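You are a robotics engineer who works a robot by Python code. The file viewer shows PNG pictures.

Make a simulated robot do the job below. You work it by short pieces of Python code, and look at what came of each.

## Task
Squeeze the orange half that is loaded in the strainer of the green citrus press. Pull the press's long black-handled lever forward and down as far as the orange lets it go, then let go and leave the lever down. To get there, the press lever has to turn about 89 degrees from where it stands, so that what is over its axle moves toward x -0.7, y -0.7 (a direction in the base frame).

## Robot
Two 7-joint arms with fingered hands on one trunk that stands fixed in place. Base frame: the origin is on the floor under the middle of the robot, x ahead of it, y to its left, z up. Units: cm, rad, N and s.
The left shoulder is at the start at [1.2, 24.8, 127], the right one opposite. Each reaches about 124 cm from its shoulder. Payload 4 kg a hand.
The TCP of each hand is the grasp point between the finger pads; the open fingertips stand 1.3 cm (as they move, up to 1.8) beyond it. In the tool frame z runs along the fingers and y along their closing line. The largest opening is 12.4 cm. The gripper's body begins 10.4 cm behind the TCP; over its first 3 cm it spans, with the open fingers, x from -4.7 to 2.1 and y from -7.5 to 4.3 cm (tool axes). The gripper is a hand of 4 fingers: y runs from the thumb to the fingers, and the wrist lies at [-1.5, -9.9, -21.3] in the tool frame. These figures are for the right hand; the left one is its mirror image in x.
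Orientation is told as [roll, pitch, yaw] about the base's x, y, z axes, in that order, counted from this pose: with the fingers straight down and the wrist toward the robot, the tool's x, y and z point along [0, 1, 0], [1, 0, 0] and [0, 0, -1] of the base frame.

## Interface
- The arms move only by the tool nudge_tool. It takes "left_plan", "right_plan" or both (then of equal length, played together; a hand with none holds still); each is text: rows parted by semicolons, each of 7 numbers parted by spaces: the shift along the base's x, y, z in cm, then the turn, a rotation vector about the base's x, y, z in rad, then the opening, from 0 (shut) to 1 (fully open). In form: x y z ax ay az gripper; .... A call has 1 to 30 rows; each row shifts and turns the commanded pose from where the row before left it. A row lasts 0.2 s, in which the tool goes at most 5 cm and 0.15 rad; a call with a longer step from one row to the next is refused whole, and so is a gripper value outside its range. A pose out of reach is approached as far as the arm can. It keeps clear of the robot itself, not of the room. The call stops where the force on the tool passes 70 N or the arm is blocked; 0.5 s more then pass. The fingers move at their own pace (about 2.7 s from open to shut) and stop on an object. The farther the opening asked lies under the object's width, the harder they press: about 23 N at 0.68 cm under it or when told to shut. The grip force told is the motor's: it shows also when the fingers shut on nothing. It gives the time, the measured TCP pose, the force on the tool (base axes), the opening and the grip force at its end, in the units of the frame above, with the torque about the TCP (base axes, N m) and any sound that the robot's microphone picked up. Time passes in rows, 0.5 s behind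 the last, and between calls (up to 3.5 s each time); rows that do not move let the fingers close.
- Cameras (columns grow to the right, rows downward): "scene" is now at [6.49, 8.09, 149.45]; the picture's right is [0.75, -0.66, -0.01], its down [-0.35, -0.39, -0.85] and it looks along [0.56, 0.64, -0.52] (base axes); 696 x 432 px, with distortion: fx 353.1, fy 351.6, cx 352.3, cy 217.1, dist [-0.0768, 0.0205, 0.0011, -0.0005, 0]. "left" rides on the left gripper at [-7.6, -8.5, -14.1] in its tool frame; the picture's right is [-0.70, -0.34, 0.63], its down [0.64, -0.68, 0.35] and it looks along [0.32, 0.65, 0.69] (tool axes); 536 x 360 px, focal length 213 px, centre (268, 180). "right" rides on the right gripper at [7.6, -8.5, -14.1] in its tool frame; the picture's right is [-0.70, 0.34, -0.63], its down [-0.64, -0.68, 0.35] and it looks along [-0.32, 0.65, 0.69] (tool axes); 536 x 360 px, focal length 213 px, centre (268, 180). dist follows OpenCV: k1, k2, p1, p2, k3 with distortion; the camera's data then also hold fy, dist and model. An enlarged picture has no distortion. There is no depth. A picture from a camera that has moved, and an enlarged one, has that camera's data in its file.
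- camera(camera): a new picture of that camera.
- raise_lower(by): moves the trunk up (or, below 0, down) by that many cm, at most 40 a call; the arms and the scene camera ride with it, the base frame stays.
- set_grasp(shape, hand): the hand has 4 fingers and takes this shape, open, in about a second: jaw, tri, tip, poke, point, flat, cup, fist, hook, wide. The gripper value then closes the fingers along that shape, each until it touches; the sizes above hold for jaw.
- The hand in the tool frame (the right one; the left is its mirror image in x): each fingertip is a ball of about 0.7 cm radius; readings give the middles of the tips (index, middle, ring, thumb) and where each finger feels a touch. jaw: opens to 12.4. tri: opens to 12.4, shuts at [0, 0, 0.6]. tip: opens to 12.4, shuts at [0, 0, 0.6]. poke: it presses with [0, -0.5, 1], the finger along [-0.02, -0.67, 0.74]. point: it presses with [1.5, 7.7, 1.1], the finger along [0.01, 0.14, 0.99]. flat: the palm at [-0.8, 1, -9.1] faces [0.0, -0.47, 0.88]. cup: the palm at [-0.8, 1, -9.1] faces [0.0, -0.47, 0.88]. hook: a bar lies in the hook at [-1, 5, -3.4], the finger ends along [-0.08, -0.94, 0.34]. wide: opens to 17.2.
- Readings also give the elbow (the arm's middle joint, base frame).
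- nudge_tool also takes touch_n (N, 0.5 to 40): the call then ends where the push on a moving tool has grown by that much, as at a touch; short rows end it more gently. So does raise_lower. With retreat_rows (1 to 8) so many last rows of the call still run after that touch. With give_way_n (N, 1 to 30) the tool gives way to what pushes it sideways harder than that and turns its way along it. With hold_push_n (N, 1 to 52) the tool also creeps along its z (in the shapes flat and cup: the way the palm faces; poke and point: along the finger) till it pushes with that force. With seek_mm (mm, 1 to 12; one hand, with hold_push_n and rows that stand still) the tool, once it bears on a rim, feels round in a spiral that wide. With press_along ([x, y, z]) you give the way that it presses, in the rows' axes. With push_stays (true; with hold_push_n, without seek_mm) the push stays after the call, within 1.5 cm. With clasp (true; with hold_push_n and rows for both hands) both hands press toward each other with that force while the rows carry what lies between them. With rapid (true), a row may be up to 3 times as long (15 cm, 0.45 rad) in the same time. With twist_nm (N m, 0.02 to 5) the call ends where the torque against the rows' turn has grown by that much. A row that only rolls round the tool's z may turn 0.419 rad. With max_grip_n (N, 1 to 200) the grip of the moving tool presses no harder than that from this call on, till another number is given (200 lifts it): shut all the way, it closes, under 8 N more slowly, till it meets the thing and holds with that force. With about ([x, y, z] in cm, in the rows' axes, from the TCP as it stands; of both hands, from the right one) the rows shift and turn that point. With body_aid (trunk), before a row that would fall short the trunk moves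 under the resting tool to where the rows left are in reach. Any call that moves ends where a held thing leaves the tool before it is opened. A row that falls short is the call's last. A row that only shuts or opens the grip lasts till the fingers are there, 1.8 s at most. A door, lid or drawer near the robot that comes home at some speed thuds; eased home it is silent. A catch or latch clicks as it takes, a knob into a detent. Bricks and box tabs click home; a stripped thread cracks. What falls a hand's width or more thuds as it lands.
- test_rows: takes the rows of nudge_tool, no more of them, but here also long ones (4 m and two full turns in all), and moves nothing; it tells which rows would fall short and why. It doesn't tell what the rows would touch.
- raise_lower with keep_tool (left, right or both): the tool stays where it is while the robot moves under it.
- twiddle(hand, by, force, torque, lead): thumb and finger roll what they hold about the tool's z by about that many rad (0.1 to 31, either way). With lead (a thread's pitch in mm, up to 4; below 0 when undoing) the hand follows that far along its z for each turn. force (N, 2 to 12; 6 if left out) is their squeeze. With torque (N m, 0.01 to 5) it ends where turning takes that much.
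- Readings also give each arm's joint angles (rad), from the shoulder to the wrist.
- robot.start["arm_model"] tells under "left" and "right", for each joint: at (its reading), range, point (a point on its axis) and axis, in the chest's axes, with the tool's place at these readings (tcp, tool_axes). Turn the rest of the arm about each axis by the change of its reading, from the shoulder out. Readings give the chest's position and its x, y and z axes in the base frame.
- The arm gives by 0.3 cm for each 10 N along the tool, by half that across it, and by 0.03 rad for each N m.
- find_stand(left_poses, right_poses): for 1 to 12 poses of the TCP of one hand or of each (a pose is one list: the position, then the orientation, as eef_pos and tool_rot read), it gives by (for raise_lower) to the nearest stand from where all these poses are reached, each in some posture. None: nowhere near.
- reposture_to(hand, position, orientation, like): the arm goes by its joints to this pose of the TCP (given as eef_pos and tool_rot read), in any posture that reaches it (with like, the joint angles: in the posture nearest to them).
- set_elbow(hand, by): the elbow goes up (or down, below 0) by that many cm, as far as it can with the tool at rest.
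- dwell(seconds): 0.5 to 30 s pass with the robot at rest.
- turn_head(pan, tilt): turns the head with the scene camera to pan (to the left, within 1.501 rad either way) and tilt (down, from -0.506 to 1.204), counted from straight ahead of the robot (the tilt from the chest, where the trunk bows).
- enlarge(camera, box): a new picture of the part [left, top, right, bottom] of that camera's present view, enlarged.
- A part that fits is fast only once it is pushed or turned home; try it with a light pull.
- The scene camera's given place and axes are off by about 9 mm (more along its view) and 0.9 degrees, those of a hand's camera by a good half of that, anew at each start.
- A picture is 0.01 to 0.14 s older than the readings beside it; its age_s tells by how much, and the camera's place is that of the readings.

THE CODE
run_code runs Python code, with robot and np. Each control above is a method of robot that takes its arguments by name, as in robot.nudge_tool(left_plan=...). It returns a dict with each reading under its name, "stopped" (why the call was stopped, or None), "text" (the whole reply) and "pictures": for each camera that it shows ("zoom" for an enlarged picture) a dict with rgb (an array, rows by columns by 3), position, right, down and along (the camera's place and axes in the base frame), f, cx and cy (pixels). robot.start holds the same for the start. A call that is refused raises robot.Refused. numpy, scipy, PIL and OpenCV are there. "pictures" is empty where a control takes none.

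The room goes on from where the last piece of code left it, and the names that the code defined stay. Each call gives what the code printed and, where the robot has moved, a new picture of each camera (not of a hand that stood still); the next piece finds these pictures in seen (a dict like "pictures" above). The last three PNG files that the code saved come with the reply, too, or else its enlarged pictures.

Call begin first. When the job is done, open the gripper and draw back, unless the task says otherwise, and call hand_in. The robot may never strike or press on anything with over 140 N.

Request:
begin()

```text
The code runs in /workdir/runs/start0.
clock: 0.0
left_eef_pos: [44.1, 52.14, 137.88]
left_tool_rot: [-0.002, 0.001, 0.001]
left_contact_force: [0.4, 0.8, 0.1]
left_ft_torque: [0.02, -0.02, 0.02]
left_width: 12.38
left_grasp_force: 0.1
left_shape: jaw
left_fingertips: [[-0.76, 6.9, 0.48], [0.88, 6.9, 0.42], [2.59, 6.97, 0.01], [-0.07, -6.9, 0.09]]
left_joint angles: [0.529, 1.604, 0.248, 2.15, 1.663, -1.655, 0.588]
left_elbow: [2.91, 76.71, 131.05]
right_eef_pos: [63.27, 4.28, 139.87]
right_tool_rot: [0.0, 0.001, 0.0]
right_contact_force: [0.2, -0.8, 0.9]
right_ft_torque: [0.02, 0.02, -0.01]
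right_width: 12.34
right_grasp_force: 0.1
right_shape: jaw
right_fingertips: [[0.83, 6.81, 0.43], [-0.85, 6.85, 0.51], [-2.59, 7.08, 0.01], [0.0, -6.86, 0.08]]
right_joint angles: [2.108, 0.443, -1.499, 1.806, -1.67, 1.614, -1.782]
right_elbow: [42.81, -44.11, 151.76]
trunk travel left (down, up): [-42.5, 5.3]
chest position: [-2.52, 0.45, 126.83]
chest axes: [[0.9999, 0.0, -0.0108], [0.0, 1.0, -0.0033], [0.0108, 0.0033, 0.9999]]
head pan, tilt: [0.848, 0.536]
at 0 s; pictures: scene, right, left
```

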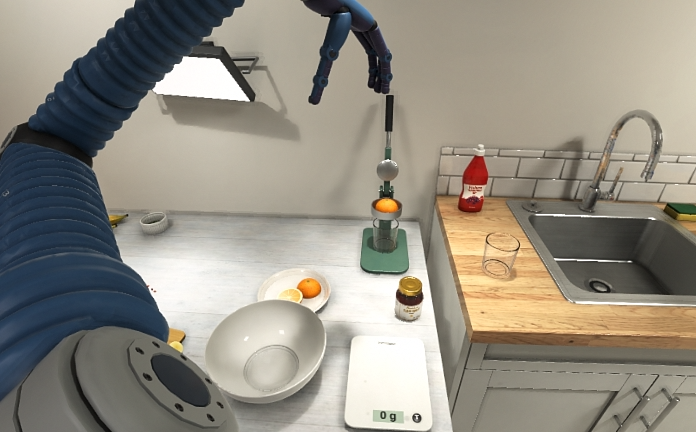

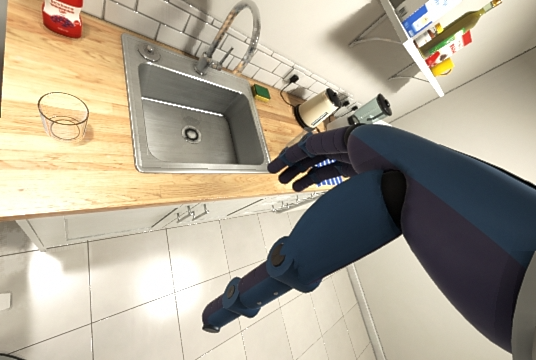

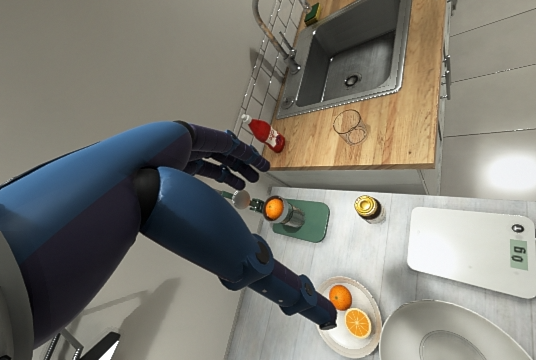

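```python
print(robot.start.keys())
for k,p in robot.start['pictures'].items():
    print(k, {a:b for a,b in p.items() if a!='rgb'})
print(robot.start['arm_model'])
z1=robot.enlarge(camera='scene', box=[310,80,470,290])
z2=robot.enlarge(camera='left', box=[200,150,350,260])
print(z1['text'])
print({a:b for a,b in z1['pictures']['zoom'].items() if a!='rgb'})
```

```text
dict_keys(['stopped', 'text', 'clock', 'left_eef_pos', 'left_tool_rot', 'left_contact_force', 'left_ft_torque', 'left_width', 'left_grasp_force', 'left_shape', 'left_fingertips', 'left_joint angles', 'left_elbow', 'right_eef_pos', 'right_tool_rot', 'right_contact_force', 'right_ft_torque', 'right_width', 'right_grasp_force', 'right_shape', 'right_fingertips', 'right_joint angles', 'right_elbow', 'trunk travel left (down, up)', 'chest position', 'chest axes', 'head pan, tilt', 'pictures', 'arm_model'])
scene {'position': array([  6.49,   8.09, 149.45]), 'right': array([ 0.7504, -0.6609, -0.0059]), 'down': array([-0.347 , -0.3864, -0.8546]), 'along': array([ 0.5625,  0.6434, -0.5193]), 'f': 353.1, 'cx': 352.3, 'cy': 217.1, 'fy': 351.6, 'dist': array([-0.0768,  0.0205,  0.0011, -0.0005,  0.    ]), 'model': 'radial', 'age_s': 0.02}
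right {'position': array([ 54.8 ,  12.02, 153.78]), 'right': array([ 0.3369, -0.6969,  0.6332]), 'down': array([-0.6827, -0.6438, -0.3456]), 'along': array([ 0.6485, -0.3158, -0.6926]), 'f': 213.1, 'cx': 268.0, 'cy': 180.0, 'age_s': 0.043}
left {'position': array([ 35.54,  44.61, 151.93]), 'right': array([-0.3378, -0.6979, -0.6316]), 'down': array([-0.6825,  0.6437, -0.3462]), 'along': array([ 0.6481,  0.3142, -0.6936]), 'f': 213.1, 'cx': 268.0, 'cy': 180.0, 'age_s': 0.035}
{'left': {'at': [0.52901, 1.60396, 0.24766, 2.15042, 1.6633, -1.65492, 0.58853], 'range': [[-1.15192, 2.96706], [-0.40143, 2.56563], [-2.56563, 2.56563], [0.03491, 2.51327], [-2.86234, 2.86234], [-2.00713, 2.00713], [-3.00197, 3.00197]], 'point': [[3.6, 15.85, 0.26], [3.6, 24.38, 0.28], [3.34, 39.97, 0.78], [5.32, 76.31, 4.51], [15.98, 70.81, 14.78], [35.7, 52.65, 33.41], [39.06, 52.68, 29.06]], 'axis': [[0.0, -1.0, -0.0033], [0.8617, -0.0017, 0.5074], [0.0169, -0.9993, -0.0319], [0.7029, 0.0346, -0.7105], [-0.6042, 0.5561, -0.5707], [-0.4387, -0.83, -0.3444], [-0.6121, -0.0046, 0.7908]], 'slides': [False, False, False, False, False, False, False], 'tcp': [45.88, 51.27, 12.21], 'tool_axes': [[-0.0003, 1.0, 0.0055], [0.9999, 0.0003, 0.0129], [0.0129, 0.0055, -0.9999]]}, 'right': {'at': [2.10766, 0.44262, -1.49871, 1.80572, -1.67011, 1.61443, -1.78268], 'range': [[-1.15192, 2.96706], [-0.40143, 2.56563], [-2.56563, 2.56563], [0.03491, 2.51327], [-2.86234, 2.86234], [-2.00713, 2.00713], [-3.00197, 3.00197]], 'point': [[3.6, -16.7, 0.15], [3.6, -25.23, 0.12], [15.69, -31.93, 7.34], [45.11, -44.29, 25.24], [50.3, -30.06, 29.72], [54.86, 1.78, 35.23], [58.23, 1.81, 30.88]], 'axis': [[0.0, -1.0, -0.0033], [0.5141, 0.0029, -0.8578], [0.7751, -0.4298, 0.4631], [-0.5392, -0.0679, 0.8394], [0.1398, 0.9757, 0.1688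], [-0.773, 0.2141, -0.5973], [0.6122, 0.0044, -0.7907]], 'slides': [False, False, False, False, False, False, False], 'tcp': [65.05, 3.4, 14.05], 'tool_axes': [[0.0004, 1.0, 0.0058], [0.9999, -0.0004, 0.013], [0.013, 0.0058, -0.9999]]}}
2.02 times; it has an f, cx and cy of its own
{'position': array([  6.49,   8.09, 149.45]), 'right': array([ 0.7504, -0.6609, -0.0059]), 'down': array([-0.347 , -0.3864, -0.8546]), 'along': array([ 0.5625,  0.6434, -0.5193]), 'f': 714.0, 'cx': 269.7, 'cy': 284.5, 'age_s': 0.02}
at 0 s; pictures: 002_zoom.png, 003_zoom.png
```

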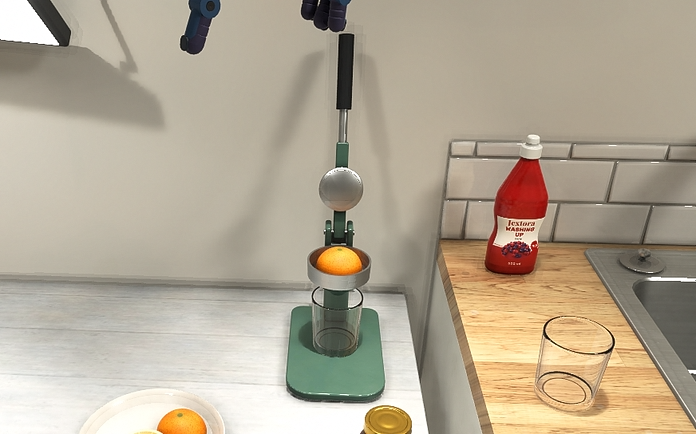

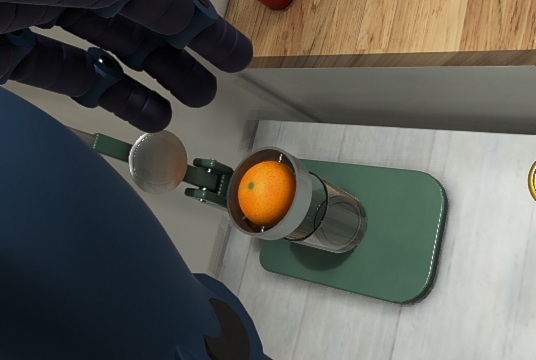

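```python
import cv2
from PIL import Image
from scipy.spatial.transform import Rotation as Rot
np.set_printoptions(precision=2, suppress=True)
def ray(p,u,v):
    if 'dist' in p and p.get('dist') is not None:
        K=np.array([[p['f'],0,p['cx']],[0,p.get('fy',p['f']),p['cy']],[0,0,1]])
        x,y=cv2.undistortPoints(np.array([[[u,v]]],float),K,np.array(p['dist']))[0,0]
    else:
        x=(u-p['cx'])/p['f']; y=(v-p['cy'])/p['f']
    d=p['along']+x*p['right']+y*p['down']
    return np.array(p['position'],float), d/np.linalg.norm(d)
def proj(p,X):
    d=np.array(X,float)-p['position']
    c=np.array([d@p['right'],d@p['down'],d@p['along']])
    if 'dist' in p and p.get('dist') is not None:
        K=np.array([[p['f'],0,p['cx']],[0,p.get('fy',p['f']),p['cy']],[0,0,1]])
        return cv2.projectPoints(c[None],np.zeros(3),np.zeros(3),K,np.array(p['dist']))[0][0,0]
    return np.array([p['cx']+p['f']*c[0]/c[2],p['cy']+p['f']*c[1]/c[2]])
def tri(*rs):
    A=np.zeros((3,3));b=np.zeros(3)
    for o,d in rs:
        M=np.eye(3)-np.outer(d,d);A+=M;b+=M@o
    X=np.linalg.solve(A,b)
    return X,[round(float(np.linalg.norm(np.cross(X-o,d))),2) for o,d in rs]
def onz(r,z):
    o,d=r; return o+d*(z-o[2])/d[2]
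s1=z1['pictures']['zoom']; l1=z2['pictures']['zoom']
print('dome',tri(ray(s1,341,188),ray(l1,157,162)))
print('strainer',tri(ray(s1,339,261),ray(l1,261,193)))
print('hinge',tri(ray(s1,340,228),ray(l1,200,177)))
print('base FL',tri(ray(s1,292,390),ray(l1,418,298)))
print('base FR',tri(ray(s1,380,390),ray(l1,440,180)))
print('green end',tri(ray(s1,342,144),ray(l1,95,143)))
za=robot.enlarge(camera='scene', box=[345,85,435,165])['pictures']['zoom']
zb=robot.enlarge(camera='scene', box=[345,150,435,230])['pictures']['zoom']
zc=robot.enlarge(camera='left', box=[225,175,305,235])['pictures']['zoom']
```

```text
dome (array([ 82.31,  78.43, 104.33]), [0.44, 0.44])
strainer (array([76.87, 73.16, 95.55]), [0.49, 0.49])
hinge (array([82.86, 78.65, 97.13]), [0.39, 0.39])
base FL (array([63.72, 69.09, 80.02]), [0.31, 0.31])
base FR (array([72.79, 59.64, 80.8 ]), [0.3, 0.3])
green end (array([ 84.63,  80.79, 110.28]), [0.43, 0.43])
at 0 s; pictures: 004_zoom.png, 005_zoom.png, 006_zoom.png
```

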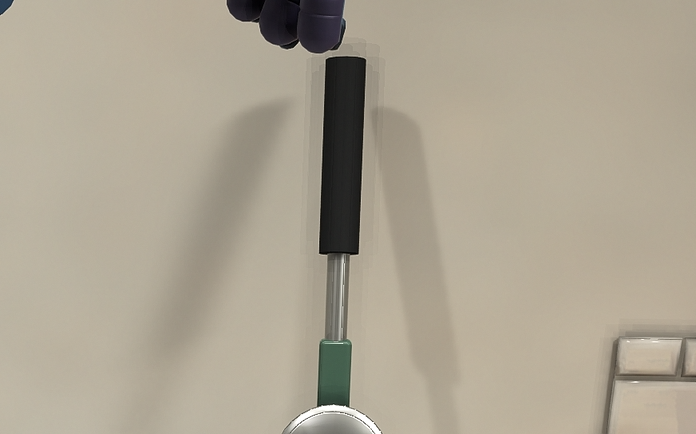

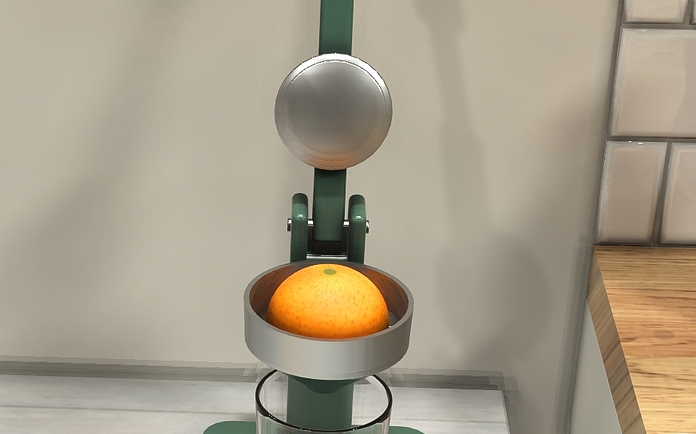

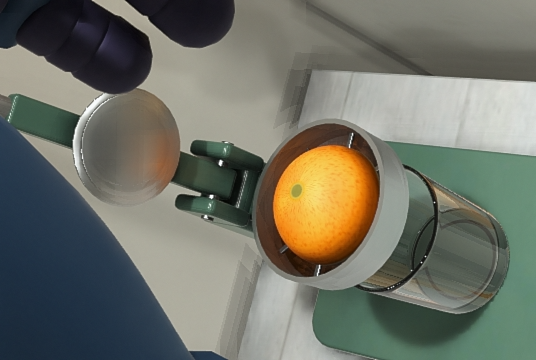

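```python
print('pinL',tri(ray(zb,288,226),ray(zc,208,218)))
print('pinR',tri(ray(zb,369,227),ray(zc,226,143)))
print('stem',tri(ray(zb,329,272),ray(zc,296,190)))
print('greenend',tri(ray(za,335,343),ray(zc,12,108)))
print('dome',tri(ray(zb,333,112),ray(zc,126,147)))
for n,(u,v) in dict(top=(345,58),bot=(338,253),green=(335,343)).items():
    o,d=ray(za,u,v)
    for t in (100,105,110,112,115,118,120):
        print(n,t,o+t*d)
```

```text
pinL (array([80.17, 79.6 , 96.92]), [0.38, 0.38])
pinR (array([84.  , 76.55, 96.66]), [0.44, 0.44])
stem (array([76.8 , 72.92, 97.67]), [0.33, 0.33])
greenend (array([ 84.45,  80.45, 110.52]), [0.35, 0.35])
dome (array([ 82.53,  78.59, 104.  ]), [0.41, 0.41])
top 100 [ 78.28  74.57 128.78]
top 105 [ 81.87  77.89 127.75]
top 110 [ 85.45  81.22 126.71]
top 112 [ 86.89  82.55 126.3 ]
top 115 [ 89.04  84.54 125.68]
top 118 [ 91.2   86.54 125.06]
top 120 [ 92.63  87.87 124.64]
bot 100 [ 76.58  72.83 119.52]
bot 105 [ 80.08  76.07 118.02]
bot 110 [ 83.59  79.31 116.53]
bot 112 [ 84.99  80.6  115.93]
bot 115 [ 87.09  82.54 115.03]
bot 118 [ 89.2   84.49 114.13]
bot 120 [ 90.6   85.78 113.53]
green 100 [ 75.55  71.78 115.18]
green 105 [ 79.    74.96 113.46]
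green 110 [ 82.45  78.15 111.75]
green 112 [ 83.83  79.42 111.06]
green 115 [ 85.91  81.33 110.03]
green 118 [ 87.98  83.24 109.01]
green 120 [ 89.36  84.52 108.32]
at 0 s; pictures: none, as the robot has not moved
```

```python
S0=robot.start['pictures']['scene']; L0=robot.start['pictures']['left']
n=np.array([1,1,0])/2**.5; a=np.array([-1,1,0])/2**.5; up=np.array([0,0,1.])
def na(X): X=np.array(X,float); return np.array([X@n,X@a,X[2]])
c=tri(ray(s1,404,292),ray(l1,258,121)); print('table corner',c,na(c[0]))
print('hinge',na([82.1,78.1,96.8]))
for nm,ps,pl in [('orange',(309,288),(340,297)),('half',(291,295),(358,323)),('jar',(410,285),(367,206)),('scale disp',(388,416),(518,254)),('bottle',(480,147),(244,118))]:
    c=tri(ray(S0,*ps),ray(L0,*pl)); print(nm,c,na(c[0]))
for px in [(200,213),(300,216),(400,220)]:
    X=onz(ray(S0,*px),79); print('back edge',X,na(X))
for px in [(205,350),(326,340),(270,301),(262,403)]:
    for z in (86,89):
        X=onz(ray(S0,*px),z); print('bowl',X,na(X))
for px in [(255,98),(222,52),(258,58)]:
    o,d=ray(S0,*px)
    for N in (110,120,130):
        X=o+d*(N-o@n)/(d@n); print('lamp',px,X,na(X))
r=robot.turn_head(pan=1.0,tilt=0.35)
print(r['text'])
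```

```text
table corner (array([99.72, 77.39, 78.4 ]), [0.62, 0.62]) [125.24 -15.79  78.4 ]
hinge [113.28  -2.83  96.8 ]
orange (array([46.04, 72.46, 80.79]), [0.23, 0.23]) [83.79 18.68 80.79]
half (array([38.51, 69.71, 84.89]), [0.4, 0.4]) [76.52 22.06 84.89]
jar (array([60.63, 48.64, 89.13]), [0.24, 0.24]) [77.27 -8.48 89.13]
scale disp (array([36.19, 31.8 , 80.95]), [0.03, 0.03]) [48.08 -3.11 80.95]
bottle (array([105.42,  60.6 , 111.12]), [0.39, 0.39]) [117.39 -31.69 111.12]
back edge [ 39.69 138.43  79.  ] [125.95  69.82  79.  ]
back edge [ 68.27 109.54  79.  ] [125.73  29.18  79.  ]
back edge [94.85 81.7  79.  ] [124.84  -9.3   79.  ]
bowl [14.63 66.24 86.  ] [57.18 36.49 86.  ]
bowl [14.24 63.49 89.  ] [54.97 34.82 89.  ]
bowl [36.19 51.17 86.  ] [61.77 10.59 86.  ]
bowl [34.78 49.13 89.  ] [59.34 10.15 89.  ]
bowl [33.06 70.   86.  ] [72.87 26.12 86.  ]
bowl [31.8  67.07 89.  ] [69.92 24.94 89.  ]
bowl [18.03 47.4  86.  ] [46.27 20.77 86.  ]
bowl [17.49 45.54 89.  ] [44.57 19.84 89.  ]
lamp (255, 98) [ 52.93 102.64 127.45] [110.    35.15 127.45]
lamp (255, 98) [ 57.59 112.12 125.24] [120.    38.56 125.24]
lamp (255, 98) [ 62.24 121.6  123.04] [130.    41.97 123.04]
lamp (222, 52) [ 47.66 107.9  139.81] [110.    42.59 139.81]
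lamp (222, 52) [ 51.79 117.91 138.84] [120.    46.75 138.84]
lamp (222, 52) [ 55.92 127.92 137.87] [130.    50.91 137.87]
lamp (258, 58) [ 54.55 101.02 138.11] [110.    32.86 138.11]
lamp (258, 58) [ 59.37 110.34 136.97] [120.    36.04 136.97]
lamp (258, 58) [ 64.19 119.66 135.83] [130.    39.22 135.83]
clock: 1.1
left_eef_pos: [44.09, 52.15, 137.87]
left_tool_rot: [-0.002, 0.001, 0.001]
left_contact_force: [-0.8, 0.5, -1.0]
left_ft_torque: [0.04, 0.0, 0.01]
left_width: 12.38
left_grasp_force: 0.0
left_shape: jaw
left_fingertips: [[-0.76, 6.9, 0.48], [0.88, 6.9, 0.42], [2.59, 6.97, 0.01], [-0.07, -6.9, 0.09]]
left_joint angles: [0.529, 1.604, 0.248, 2.15, 1.663, -1.656, 0.588]
left_elbow: [2.91, 76.71, 131.05]
right_eef_pos: [63.28, 4.27, 139.9]
right_tool_rot: [-0.002, 0.001, 0.0]
right_contact_force: [-0.1, -0.5, 0.3]
right_ft_torque: [0.0, -0.01, 0.01]
right_width: 12.34
right_grasp_force: 0.1
right_shape: jaw
right_fingertips: [[0.83, 6.81, 0.43], [-0.85, 6.85, 0.51], [-2.59, 7.08, 0.01], [0.0, -6.86, 0.08]]
right_joint angles: [2.108, 0.442, -1.499, 1.805, -1.669, 1.616, -1.784]
right_elbow: [42.81, -44.11, 151.76]
trunk travel left (down, up): [-42.5, 5.3]
chest position: [-2.52, 0.45, 126.83]
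chest axes: [[0.9999, 0.0, -0.0108], [0.0, 1.0, -0.0033], [0.0108, 0.0033, 0.9999]]
head pan, tilt: [0.998, 0.351]
at 1 s; pictures: scene
```

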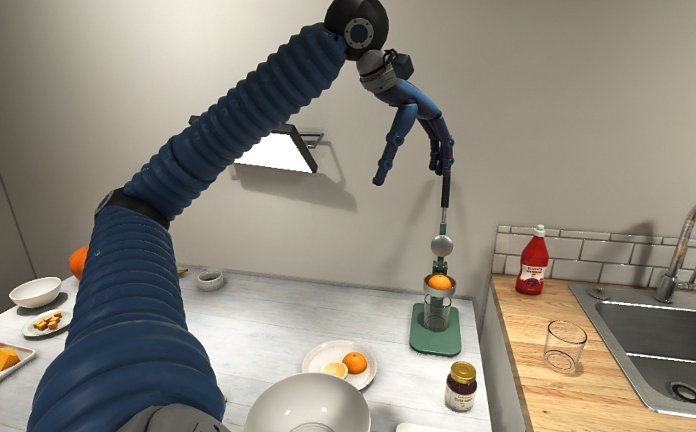

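```python
R0=np.array([[0,1,0],[1,0,0],[0,0,-1.]]).T
def Rof(rpy): return Rot.from_euler('xyz',rpy).as_matrix()@R0
def rpyof(R): return Rot.from_matrix(R@R0.T).as_euler('xyz')
def W(N,A,Z): return N*n+A*a+Z*up
cur=r
def pose(rr=None):
    rr=rr or cur
    return np.array(rr['left_eef_pos'],float),Rof(rr['left_tool_rot'])
def rows_to(p0,Ra,p1,Rb,g,step=3.0,rstep=0.1,k=None):
    rv=Rot.from_matrix(Rb@Ra.T).as_rotvec(); dp=p1-p0
    k=k or max(1,int(np.ceil(max(np.linalg.norm(dp)/step,np.linalg.norm(rv)/rstep))))
    return [list(dp/k)+list(rv/k)+[g]]*k
def txt(rows): return '; '.join(' '.join(f'{v:.4f}' for v in r_) for r_ in rows)
def Rside(lean,phi):
    # lean: lever angle back from vertical (deg); phi: turn of fingers from -a toward the lever's back normal
    t=np.radians(lean); L=np.sin(t)*n+np.cos(t)*up; B=np.cos(t)*n-np.sin(t)*up
    f=np.radians(phi)
    z=-a*np.cos(f)+B*np.sin(f); x=-L; y=np.cross(z,x)
    return np.array([x,y,z]).T
def show(rr):
    p,R=pose(rr)
    print('t',rr['clock'],'stop',rr['stopped'],'| NAZ',na(p),'F(NAZ)',na(rr['left_contact_force']),'T',na(rr['left_ft_torque']),'w',rr['left_width'],'g',rr['left_grasp_force'],'elbow',na(rr['left_elbow']),'q',rr['left_joint angles'])
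p,R=pose()
print(na(p))
Rv=Rside(0,15); print(Rv, rpyof(Rv))
rows=rows_to(p,R,W(92,8,124),Rv,1)
print(len(rows)); print(robot.test_rows(left_plan=txt(rows))['text'])
print(robot.find_stand(left_poses=[list(W(121,-3,119))+list(rpyof(Rside(18,10))), list(W(89,-3,105))+list(rpyof(Rside(-71,10)))])['text'])
```

```text
[ 68.05   5.7  137.87]
[[-0.    0.5   0.87]
 [-0.    0.87 -0.5 ]
 [-1.   -0.    0.  ]] [-1.57  0.    1.05]
19
every row is in reach
left fingertips at the last pose, as now bent (base frame): [[63.1, 76.4, 125.0], [63.1, 76.4, 123.3], [62.8, 76.7, 121.6], [55.9, 64.6, 124.2]]
by: 0.0
at 1 s; pictures: scene
```

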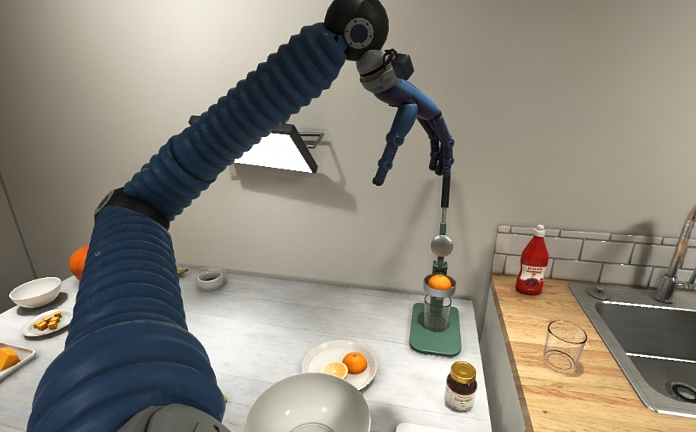

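```python
cur=robot.nudge_tool(left_plan=txt(rows)); show(cur)
```

```text
t 4.9 stop stopped in row 17 (left hand): the arm was blocked (forearm on something outside); the commanded pose is now the measured one | NAZ [ 87.06   7.72 126.97] F(NAZ) [0.35 0.78 0.2 ] T [-0.    0.04  0.02] w 12.36 g 0.0 elbow [51.8  28.64 88.55] q [0.332, 0.607, 0.845, 2.07, 1.04, -1.41, 0.988]
at 5 s; hardest press of base, trunk or arm so far: 67 N; pictures: scene, left
```

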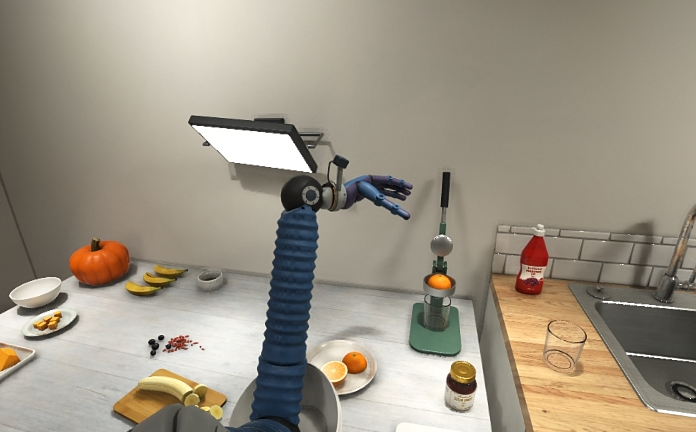

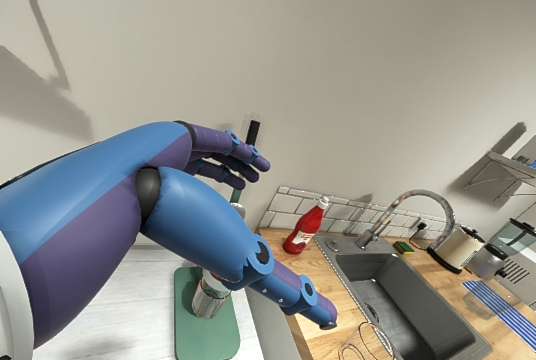

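```python
Sa=seen['scene']
cur=robot.raise_lower(by=5); show(cur); print(cur['text'])
r=robot.turn_head(pan=1.0,tilt=0.75)
```

```text
t 6.1 stop None | NAZ [ 87.08   7.6  131.86] F(NAZ) [-0.49 -0.78 -0.4 ] T [-0.01 -0.02  0.01] w 12.36 g 0.0 elbow [50.83 33.05 94.26] q [0.237, 0.672, 0.827, 2.068, 1.08, -1.319, 1.038]
clock: 6.1
left_eef_pos: [56.2, 66.95, 131.86]
left_tool_rot: [-1.262, -0.141, 0.852]
left_contact_force: [0.2, -0.9, -0.4]
left_ft_torque: [0.01, -0.02, 0.01]
left_width: 12.36
left_grasp_force: 0.0
left_shape: jaw
left_fingertips: [[-0.76, 6.9, 0.48], [0.88, 6.9, 0.42], [2.59, 6.97, 0.01], [-0.07, -6.9, 0.09]]
left_joint angles: [0.237, 0.672, 0.827, 2.068, 1.08, -1.319, 1.038]
left_elbow: [12.57, 59.31, 94.26]
right_eef_pos: [63.21, 4.23, 144.56]
right_tool_rot: [-0.002, 0.003, 0.0]
right_contact_force: [-0.2, -0.2, 0.0]
right_ft_torque: [0.0, 0.01, 0.01]
right_width: 12.34
right_grasp_force: 0.2
right_shape: jaw
right_fingertips: [[0.83, 6.81, 0.43], [-0.85, 6.85, 0.51], [-2.59, 7.08, 0.01], [0.0, -6.86, 0.08]]
right_joint angles: [1.998, 0.428, -1.374, 1.801, -1.744, 1.716, -1.799]
right_elbow: [44.78, -43.08, 152.65]
the left forearm leant on something, up to 19 N
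trunk travel left (down, up): [-47.4, 0.4]
chest position: [-2.49, 0.4, 131.69]
chest axes: [[1.0, 0.0, -0.0042], [0.0, 1.0, -0.0028], [0.0042, 0.0028, 1.0]]
head pan, tilt: [0.998, 0.351]
hardest press of base, trunk or arm so far: 67 N
stops so far: 1
at 7 s; hardest press of base, trunk or arm so far: 67 N; pictures: scene, right, left
```

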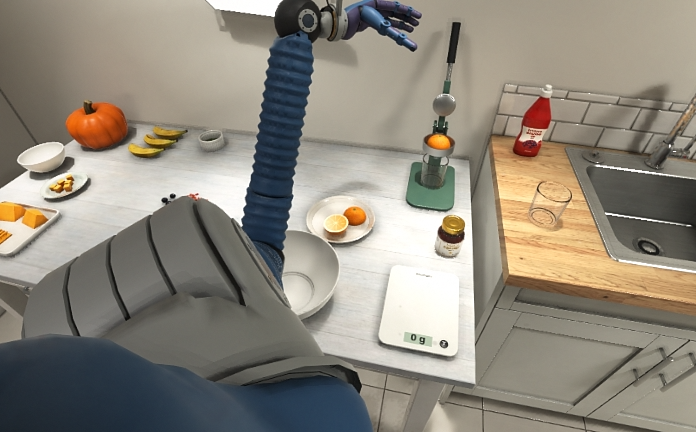

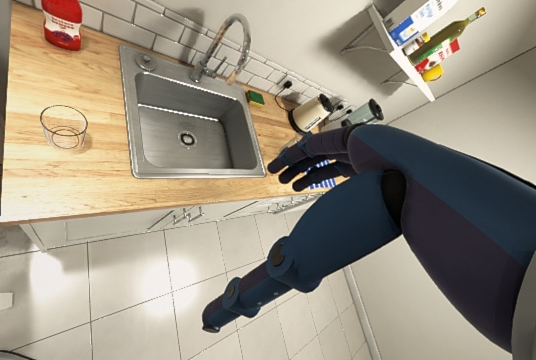

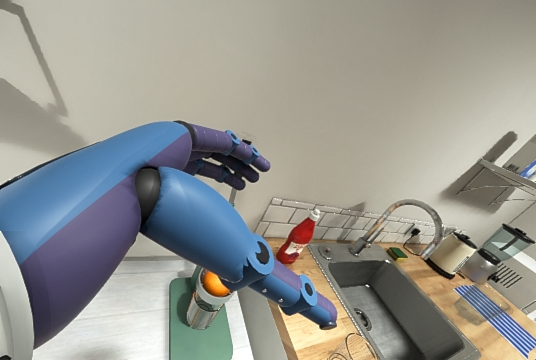

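```python
Sb=seen['scene']
for px in [(340,268),(300,320),(290,230)]:
    print(na(onz(ray(Sb,*px),88)))
for px in [(326,340),(262,403),(270,301)]:
    print('before',na(onz(ray(S0,*px),88)))
cur=robot.nudge_tool(left_plan=txt([[0,0,1,0,0,0,1]]*3)); show(cur); print([l for l in cur['text'].split('\n') if 'lean' in l or 'press' in l])
```

```text
[58.39 16.29 88.  ]
[43.52 21.07 88.  ]
[67.71 31.74 88.  ]
before [60.15 10.3  88.  ]
before [45.14 20.15 88.  ]
before [70.9  25.33 88.  ]
t 9.1 stop None | NAZ [ 86.82   7.68 135.27] F(NAZ) [-0.42 -0.    0.4 ] T [ 0.01 -0.01 -0.01] w 12.36 g 0.0 elbow [52.88 33.87 96.66] q [0.276, 0.723, 0.812, 2.066, 1.084, -1.347, 1.087]
['hardest press of base, trunk or arm so far: 67 N']
at 9 s; hardest press of base, trunk or arm so far: 67 N; pictures: scene, left
```

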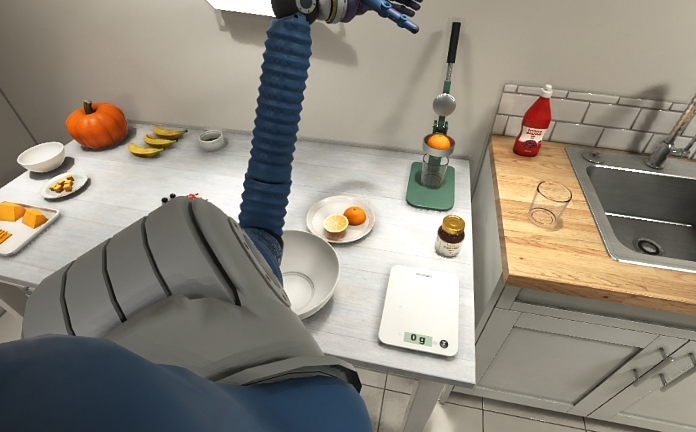

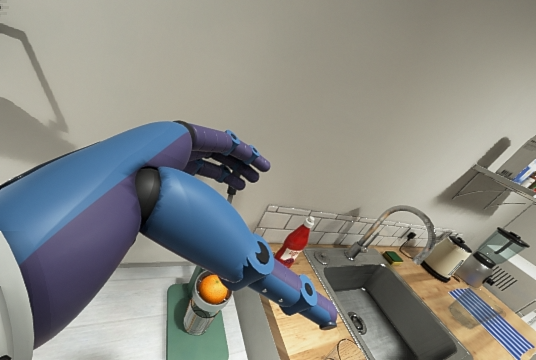

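```python
cur=robot.set_elbow(hand='left',by=10); show(cur); print([l for l in cur['text'].split('\n') if 'lean' in l or 'press' in l])
cur=robot.set_elbow(hand='left',by=25); show(cur); print([l for l in cur['text'].split('\n') if 'lean' in l or 'press' in l])
r=robot.turn_head(pan=0.848,tilt=0.536)
```

```text
t 11.8 stop None | NAZ [ 86.85   7.71 135.23] F(NAZ) [-1.27 -0.14 -0.4 ] T [0.01 0.02 0.  ] w 12.36 g 0.2 elbow [ 58.92  -4.31 107.04] q [1.018, 0.209, 1.066, 2.065, 0.517, -2.009, 0.473]
['the left forearm leant on something, up to 6 N', 'hardest press of base, trunk or arm so far: 67 N']
t 16.9 stop None | NAZ [ 86.81   7.67 135.31] F(NAZ) [ 0.28  0.28 -0.2 ] T [0.01 0.   0.01] w 12.36 g 0.1 elbow [ 44.8   60.27 120.17] q [-0.862, 1.176, 1.248, 2.066, 1.314, -0.583, 1.438]
['hardest press of base, trunk or arm so far: 67 N']
at 18 s; hardest press of base, trunk or arm so far: 67 N; pictures: scene
```

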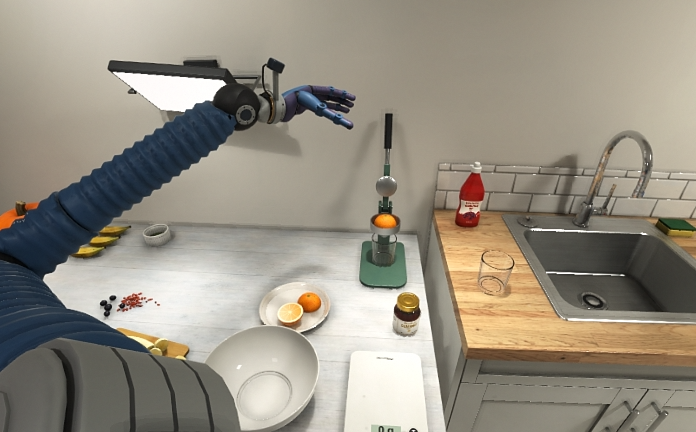

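```python
Sc=seen['scene']
print(Sc['position'],S0['position'])
def ortho(p,z,N0=35,N1=100,A0=-20,A1=55,s=9):
    Ns=np.linspace(N1,N0,int((N1-N0)*s)); As=np.linspace(A1,A0,int((A1-A0)*s))
    NN,AA=np.meshgrid(Ns,As,indexing='ij')
    X=NN[...,None]*n+AA[...,None]*a+z*up
    d=X-p['position']; c=np.stack([d@p['right'],d@p['down'],d@p['along']],-1).reshape(-1,3)
    K=np.array([[p['f'],0,p['cx']],[0,p.get('fy',p['f']),p['cy']],[0,0,1]])
    uv=cv2.projectPoints(c,np.zeros(3),np.zeros(3),K,np.array(p.get('dist',np.zeros(5)),float))[0].reshape(NN.shape+(2,)).astype(np.float32)
    im=cv2.remap(np.ascontiguousarray(p['rgb']),uv[...,0],uv[...,1],cv2.INTER_CUBIC)
    for N in range(int(np.ceil(N0/10))*10,N1+1,10):
        y=int((N1-N)*s); cv2.line(im,(0,y),(im.shape[1],y),(0,160,255),1); cv2.putText(im,str(N),(2,y-2),0,0.45,(255,0,0),1)
    for A in range(int(np.ceil(A0/10))*10,A1+1,10):
        x=int((A1-A)*s); cv2.line(im,(x,0),(x,im.shape[0]),(0,160,255),1); cv2.putText(im,str(A),(x+2,12),0,0.45,(255,0,0),1)
    return im
Image.fromarray(np.hstack([ortho(S0,79.5),ortho(Sc,79.5)])).save('o1.png')
Image.fromarray(np.hstack([ortho(S0,88),ortho(Sc,88)])).save('o2.png')
```

```text
[  6.12   8.17 154.3 ] [  6.49   8.09 149.45]
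at 18 s; hardest press of base, trunk or arm so far: 67 N; pictures: o1.png, o2.png
```

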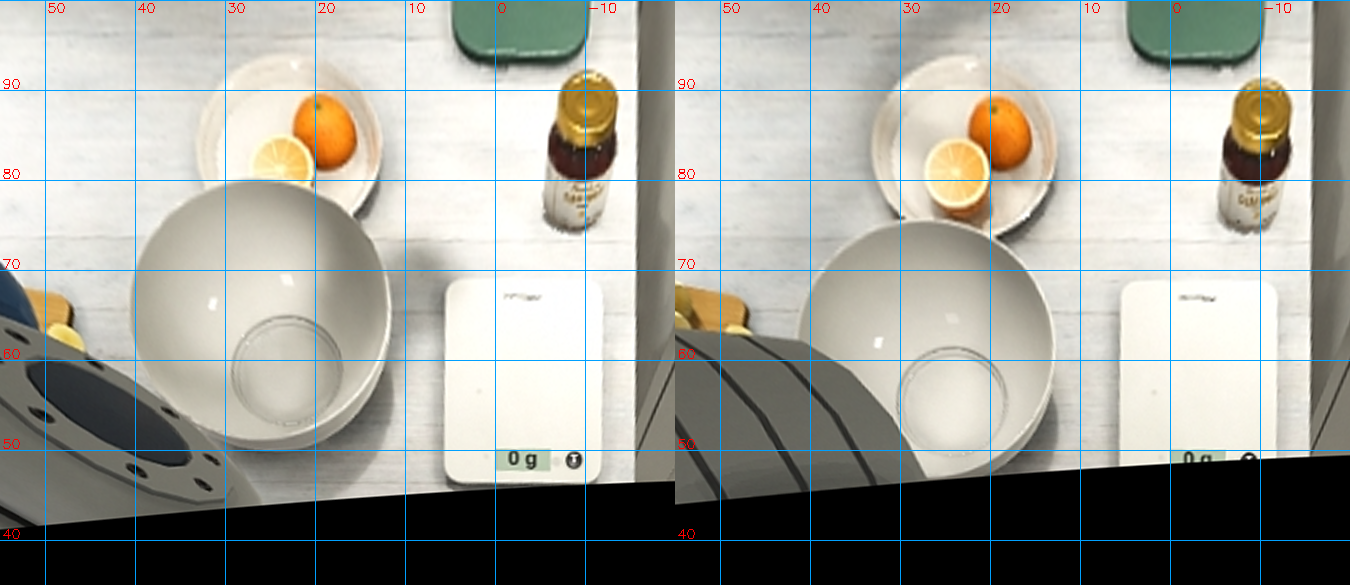

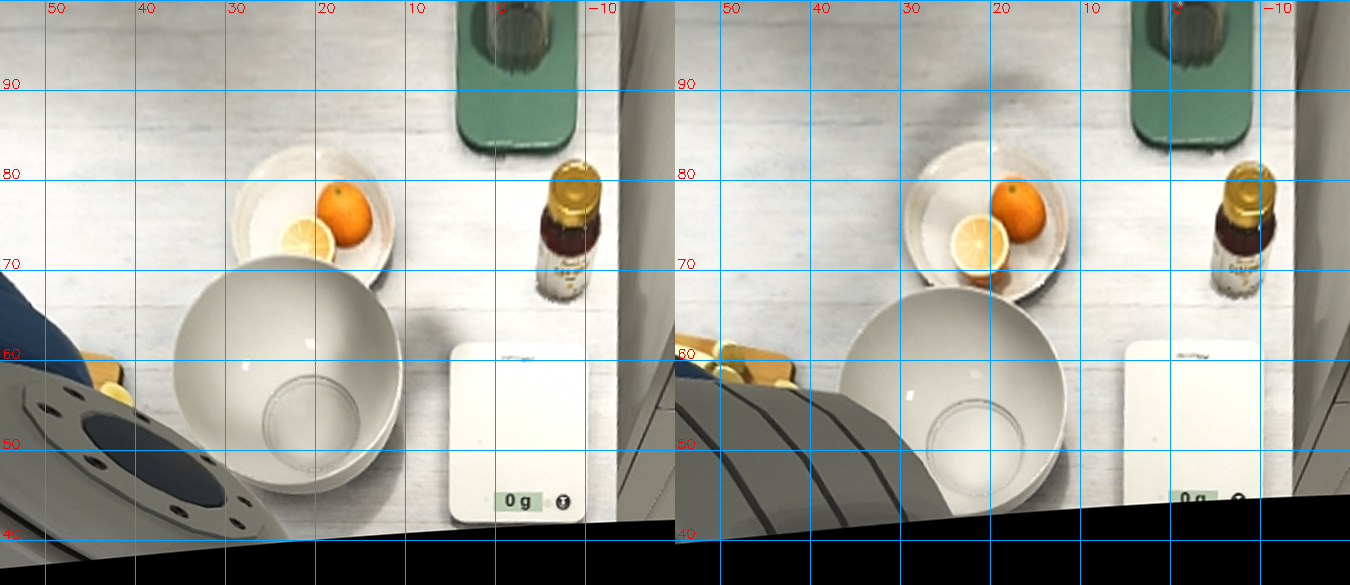

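```python
for pa,pc in [((189,122),(108,68)),((292,131),(225,77)),((228,160),(163,110)),((446,172),(389,113))]:
    c=tri(ray(Sa,*pa),ray(Sc,*pc)); print(na(c[0]),c[1])
AM=robot.start['arm_model']['left']
def fk(q,rr=None):
    rr=rr or cur
    C=np.array(rr['chest position']); CA=np.array(rr['chest axes']).T
    R=np.eye(3); t=np.zeros(3); pts=[]
    for i in range(7):
        P=np.array(AM['point'][i]); ax=np.array(AM['axis'][i]); ax=ax/np.linalg.norm(ax)
        pts.append(C+CA@(R@P+t))
        Ri=Rot.from_rotvec(ax*(q[i]-AM['at'][i])).as_matrix()
        t=R@(P-Ri@P)+t; R=R@Ri
    tcp=C+CA@(R@np.array(AM['tcp'])+t); Rt=CA@R@np.array(AM['tool_axes']).T
    return tcp,Rt,np.array(pts)
tcp,Rt,pts=fk(cur['left_joint angles']); print(tcp,pose()[0]); print(np.array([na(x) for x in pts]))
zl=robot.enlarge(camera='left', box=[150,100,350,350])['pictures']['zoom']
zs=robot.enlarge(camera='scene', box=[90,40,420,200])['pictures']['zoom']
```

```text
[106.26  74.39 141.99] [0.08, 0.08]
[ 93.39  35.92 141.09] [0.15, 0.15]
[ 96.49  55.82 132.67] [0.44, 0.44]
[128.22  -3.45 124.31] [0.03, 0.03]
[ 55.52  66.4  135.77] [ 55.96  66.81 135.31]
[[ 12.19  10.89 131.77]
 [ 18.21  16.93 131.77]
 [ 25.18  30.33 127.86]
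 [ 44.62  60.29 119.93]
 [ 56.13  51.32 125.97]
 [ 74.3   27.71 139.32]
 [ 78.04  23.77 138.47]]
at 18 s; hardest press of base, trunk or arm so far: 67 N; pictures: 023_zoom.png, 024_zoom.png
```

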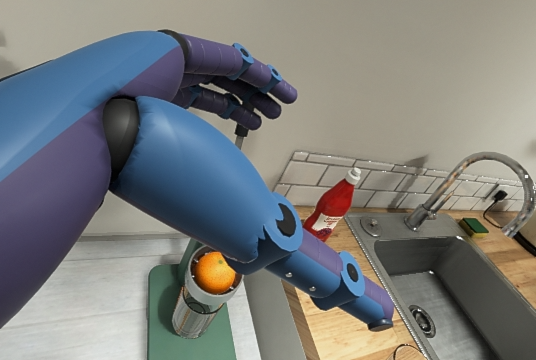

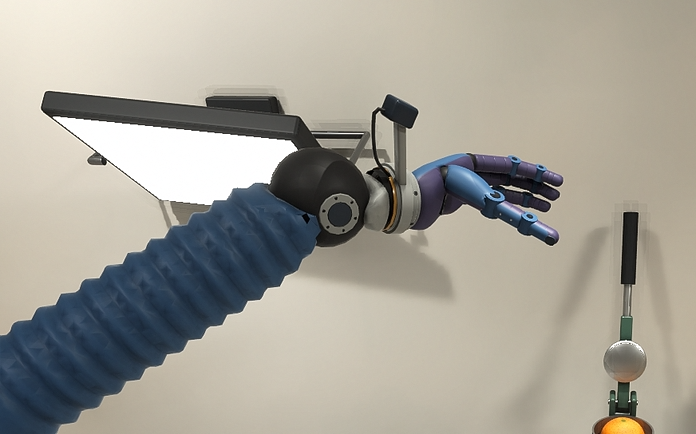

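```python
def extra(rr): return [l for l in rr['text'].split('\n') if any(k in l for k in('lean','sound','touch','short','heard','feel'))]
def safe(rows,chunk=3,zmin=108,**kw):
    global cur
    for i in range(0,len(rows),chunk):
        cur=robot.nudge_tool(left_plan=txt(rows[i:i+chunk]),**kw); show(cur)
        e=extra(cur)
        if e: print('   ',e)
        if cur['stopped'] or cur['left_elbow'][2]<zmin: 
            print('halt'); return False
    return True
p,R=pose()
rows=rows_to(p,R,W(98,8,118),Rside(10,20),1,step=2,rstep=0.05)
print(len(rows),robot.test_rows(left_plan=txt(rows))['text'])
safe(rows,2)
```

```text
11 every row is in reach
left fingertips at the last pose, as now bent (base frame): [[67.1, 81.1, 117.5], [66.9, 80.9, 115.9], [66.2, 80.9, 114.2], [61.0, 68.7, 119.0]]
t 18.9 stop None | NAZ [ 88.88   7.74 131.95] F(NAZ) [0.85 1.13 0.3 ] T [0.01 0.   0.01] w 12.36 g 0.1 elbow [ 44.4   59.31 118.07] q [-0.778, 1.152, 1.117, 2.047, 1.211, -0.543, 1.543]
t 19.8 stop None | NAZ [ 90.83   7.83 128.98] F(NAZ) [-0.57  0.28 -0.3 ] T [0.03 0.01 0.  ] w 12.36 g 0.0 elbow [ 44.43  58.94 116.61] q [-0.731, 1.138, 1.016, 2.028, 1.08, -0.504, 1.691]
t 20.8 stop None | NAZ [ 92.83   7.86 125.62] F(NAZ) [0.14 0.71 1.1 ] T [-0.01 -0.02  0.01] w 12.36 g 0.0 elbow [ 44.39  58.31 114.8 ] q [-0.672, 1.121, 0.911, 1.997, 0.958, -0.468, 1.827]
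t 21.6 stop None | NAZ [ 95.06   7.88 122.71] F(NAZ) [-0.35 -0.07 -1.1 ] T [ 0.01 -0.02  0.  ] w 12.36 g 0.0 elbow [ 45.09  57.34 112.84] q [-0.586, 1.1, 0.801, 1.963, 0.845, -0.463, 1.957]
t 22.6 stop None | NAZ [ 97.01   7.94 119.52] F(NAZ) [-0.71  0.    0.  ] T [-0.01  0.01  0.03] w 12.36 g 0.1 elbow [ 44.95  56.01 110.24] q [-0.492, 1.063, 0.696, 1.923, 0.754, -0.461, 2.053]
t 23.2 stop None | NAZ [ 98.     8.03 117.88] F(NAZ) [-0.92  0.35  0.  ] T [-0.    0.04 -0.03] w 12.36 g 0.1 elbow [ 45.22  55.01 108.07] q [-0.435, 1.035, 0.646, 1.901, 0.712, -0.463, 2.082]
at 23 s; hardest press of base, trunk or arm so far: 67 N; pictures: scene, left
```

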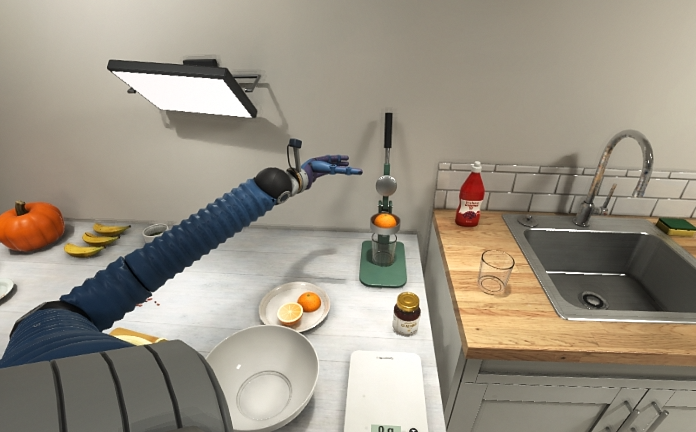

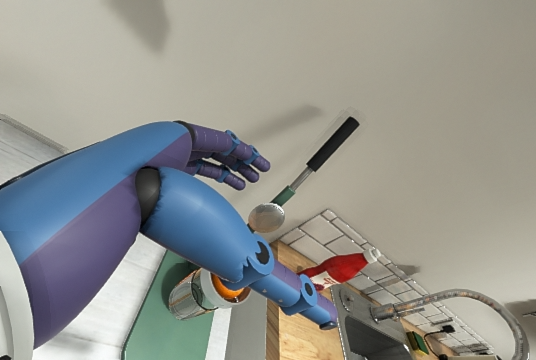

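```python
Ld=seen['left']; Sd=seen['scene']
zl=robot.enlarge(camera='left', box=[235,105,375,245])['pictures']['zoom']
zs=robot.enlarge(camera='scene', box=[330,105,450,235])['pictures']['zoom']
print(na(zl['position']))
```

```text
[ 86.8   18.41 127.52]
at 23 s; hardest press of base, trunk or arm so far: 67 N; pictures: 033_zoom.png, 034_zoom.png
```

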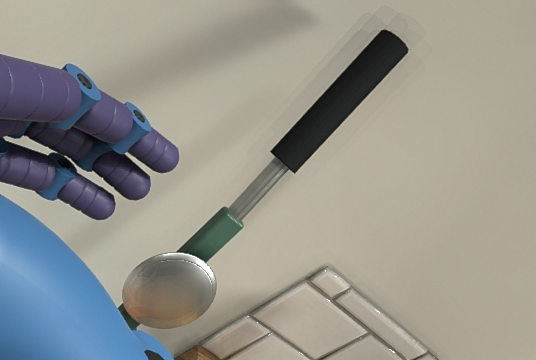

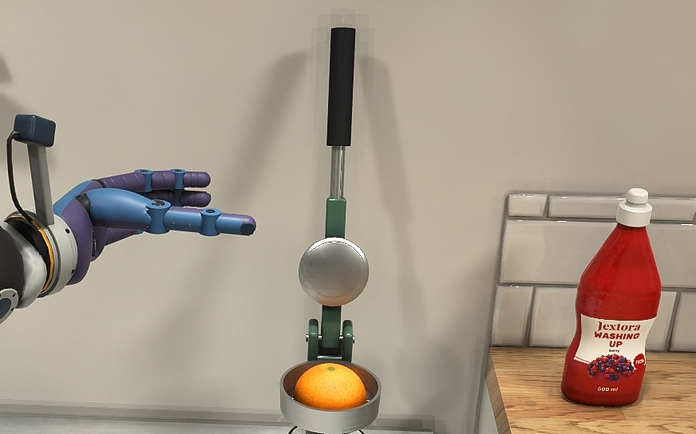

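```python
for nm,ps,pl in [('top',(343,28),(396,40)),('bot',(339,145),(284,162)),('green',(336,200),(233,216)),('dome',(334,271),(169,290)),('tilecorner',(506,194),(328,266))]:
    c=tri(ray(zs,*ps),ray(zl,*pl)); print(nm,na(c[0]),c[1])
# thumb tip check of scene camera
p,R=pose(); tips=[p+R@np.array(t) for t in cur['left_fingertips']]
for t in tips: print(na(t),proj(zs,t),proj(zl,t))
print('diam', 24/zs['f']*np.linalg.norm(W(123,-3,120)-zs['position']))
```

```text
top [122.87  -2.98 126.15] [0.64, 0.64]
bot [119.56  -3.29 115.57] [0.48, 0.48]
green [117.79  -3.29 110.45] [0.4, 0.4]
dome [114.78  -3.34 103.87] [0.16, 0.16]
tilecorner [126.48 -21.44 108.12] [0.5, 0.5]
[104.68   9.94 117.49] [190.99 173.97] [158.14 167.98]
[104.38  10.01 115.87] [190.23 192.77] [129.89 193.6 ]
[104.01  10.42 114.2 ] [185.4  212.17] [ 95.24 215.41]
[ 91.66   5.58 119.06] [233.39 218.31] [311.67 555.98]
diam 2.4437630194512807
at 23 s; hardest press of base, trunk or arm so far: 67 N; pictures: none, as the robot has not moved
```

```python
for nm,ps,pl in [('top',(343,28),(396,40)),('bot',(339,145),(284,162)),('green',(336,200),(233,216))]:
    c=tri(ray(zs,ps[0]-11,ps[1]-6),ray(zl,pl[0]-3,pl[1]+5)); print(nm,na(c[0]),c[1])
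H=W(113.4,-2.6,96.9)
def lev(r_,lean): t=np.radians(lean); return H+r_*(np.sin(t)*n+np.cos(t)*up)
Rg=Rside(18,20); G=lev(24.5,18); print(na(G))
p,R=pose()
pre=G-Rg[:,2]*9
rows=rows_to(p,R,pre,Rg,0.45,step=2,rstep=0.05)
print(na(pre),len(rows),robot.test_rows(left_plan=txt(rows+rows_to(pre,Rg,G+1.5*Rg[:,2],Rg,0.45)))['text'])
cur=robot.nudge_tool(left_plan=txt([[0,0,0,0,0,0,0.45]]*2)); show(cur)
safe(rows,3,zmin=104)
print(cur['left_fingertips'])
```

```text
top [121.65  -2.11 126.41] [0.02, 0.02]
bot [117.69  -2.14 116.31] [0.01, 0.01]
green [115.77  -2.06 111.48] [0.04, 0.04]
[120.97  -2.6  120.2 ]
[118.04   5.86 121.15] 11 every row is in reach
left fingertips at the last pose, as now bent (base frame): [[92.1, 89.1, 118.8], [91.8, 88.7, 117.2], [91.0, 88.6, 115.6], [86.3, 77.0, 122.1]]
t 25.4 stop None | NAZ [ 97.96   8.03 117.92] F(NAZ) [-0.21 -0.35 -0.7 ] T [-0.02  0.01 -0.03] w 5.42 g 0.1 elbow [ 45.22  55.01 108.07] q [-0.435, 1.035, 0.646, 1.902, 0.712, -0.464, 2.082]
t 26.4 stop None | NAZ [103.63   7.52 118.8 ] F(NAZ) [-0.21  0.35  0.4 ] T [0. 0. 0.] w 5.46 g 0.0 elbow [ 49.71  54.19 113.26] q [-0.384, 1.166, 0.553, 1.765, 0.778, -0.408, 2.126]
t 27.5 stop None | NAZ [109.05   6.92 119.65] F(NAZ) [-0.07  0.35 -0.3 ] T [ 0.03 -0.01  0.01] w 5.46 g 0.0 elbow [ 53.85  52.88 119.28] q [-0.286, 1.309, 0.389, 1.618, 0.885, -0.346, 2.154]
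t 28.7 stop None | NAZ [114.61   6.31 120.5 ] F(NAZ) [-0.85 -0.28 -0.2 ] T [-0.01 -0.01 -0.01] w 5.46 g 0.0 elbow [ 57.87  50.15 125.52] q [0.147, 1.447, -0.141, 1.443, 1.119, -0.244, 2.065]
t 29.7 stop None | NAZ [118.21   5.73 121.3 ] F(NAZ) [-0.14 -0.99 -0.1 ] T [-0.   -0.01  0.03] w 5.46 g 0.0 elbow [ 59.76  46.44 121.86] q [0.412, 1.342, -0.255, 1.328, 1.304, -0.365, 1.768]
[[-0.81, 3.49, 0.53], [0.9, 3.47, 0.47], [2.5, 3.55, 0.03], [0.01, -3.62, 0.62]]
at 30 s; hardest press of base, trunk or arm so far: 67 N; pictures: scene, left
```

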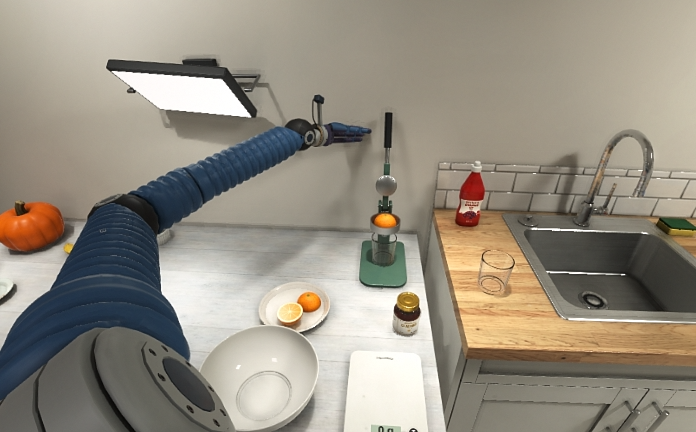

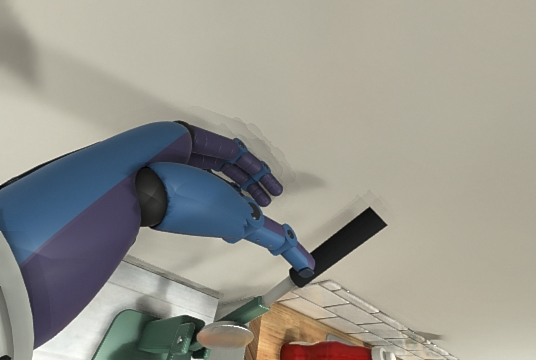

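```python
zl2=robot.enlarge(camera='left', box=[190,150,410,360])['pictures']['zoom']
zs2=robot.enlarge(camera='scene', box=[310,95,430,175])['pictures']['zoom']
p,R=pose(); tips=[p+R@np.array(t) for t in cur['left_fingertips']]
for t in tips: print(na(t),proj(zs2,t),proj(zl2,t))
print(na(zl2['position']),zl2['f'],zs2['f'])
```

```text
[121.75   6.44 121.  ] [282.6  175.99] [222.38  74.85]
[121.18   6.48 119.38] [281.23 205.14] [200.28  93.93]
[120.61   6.92 117.88] [273.43 232.15] [175.31 108.03]
[115.18   3.91 122.28] [321.72 188.34] [269.06 207.99]
[108.49  16.03 132.39] 365.2 1867.6
at 30 s; hardest press of base, trunk or arm so far: 67 N; pictures: 042_zoom.png, 043_zoom.png
```

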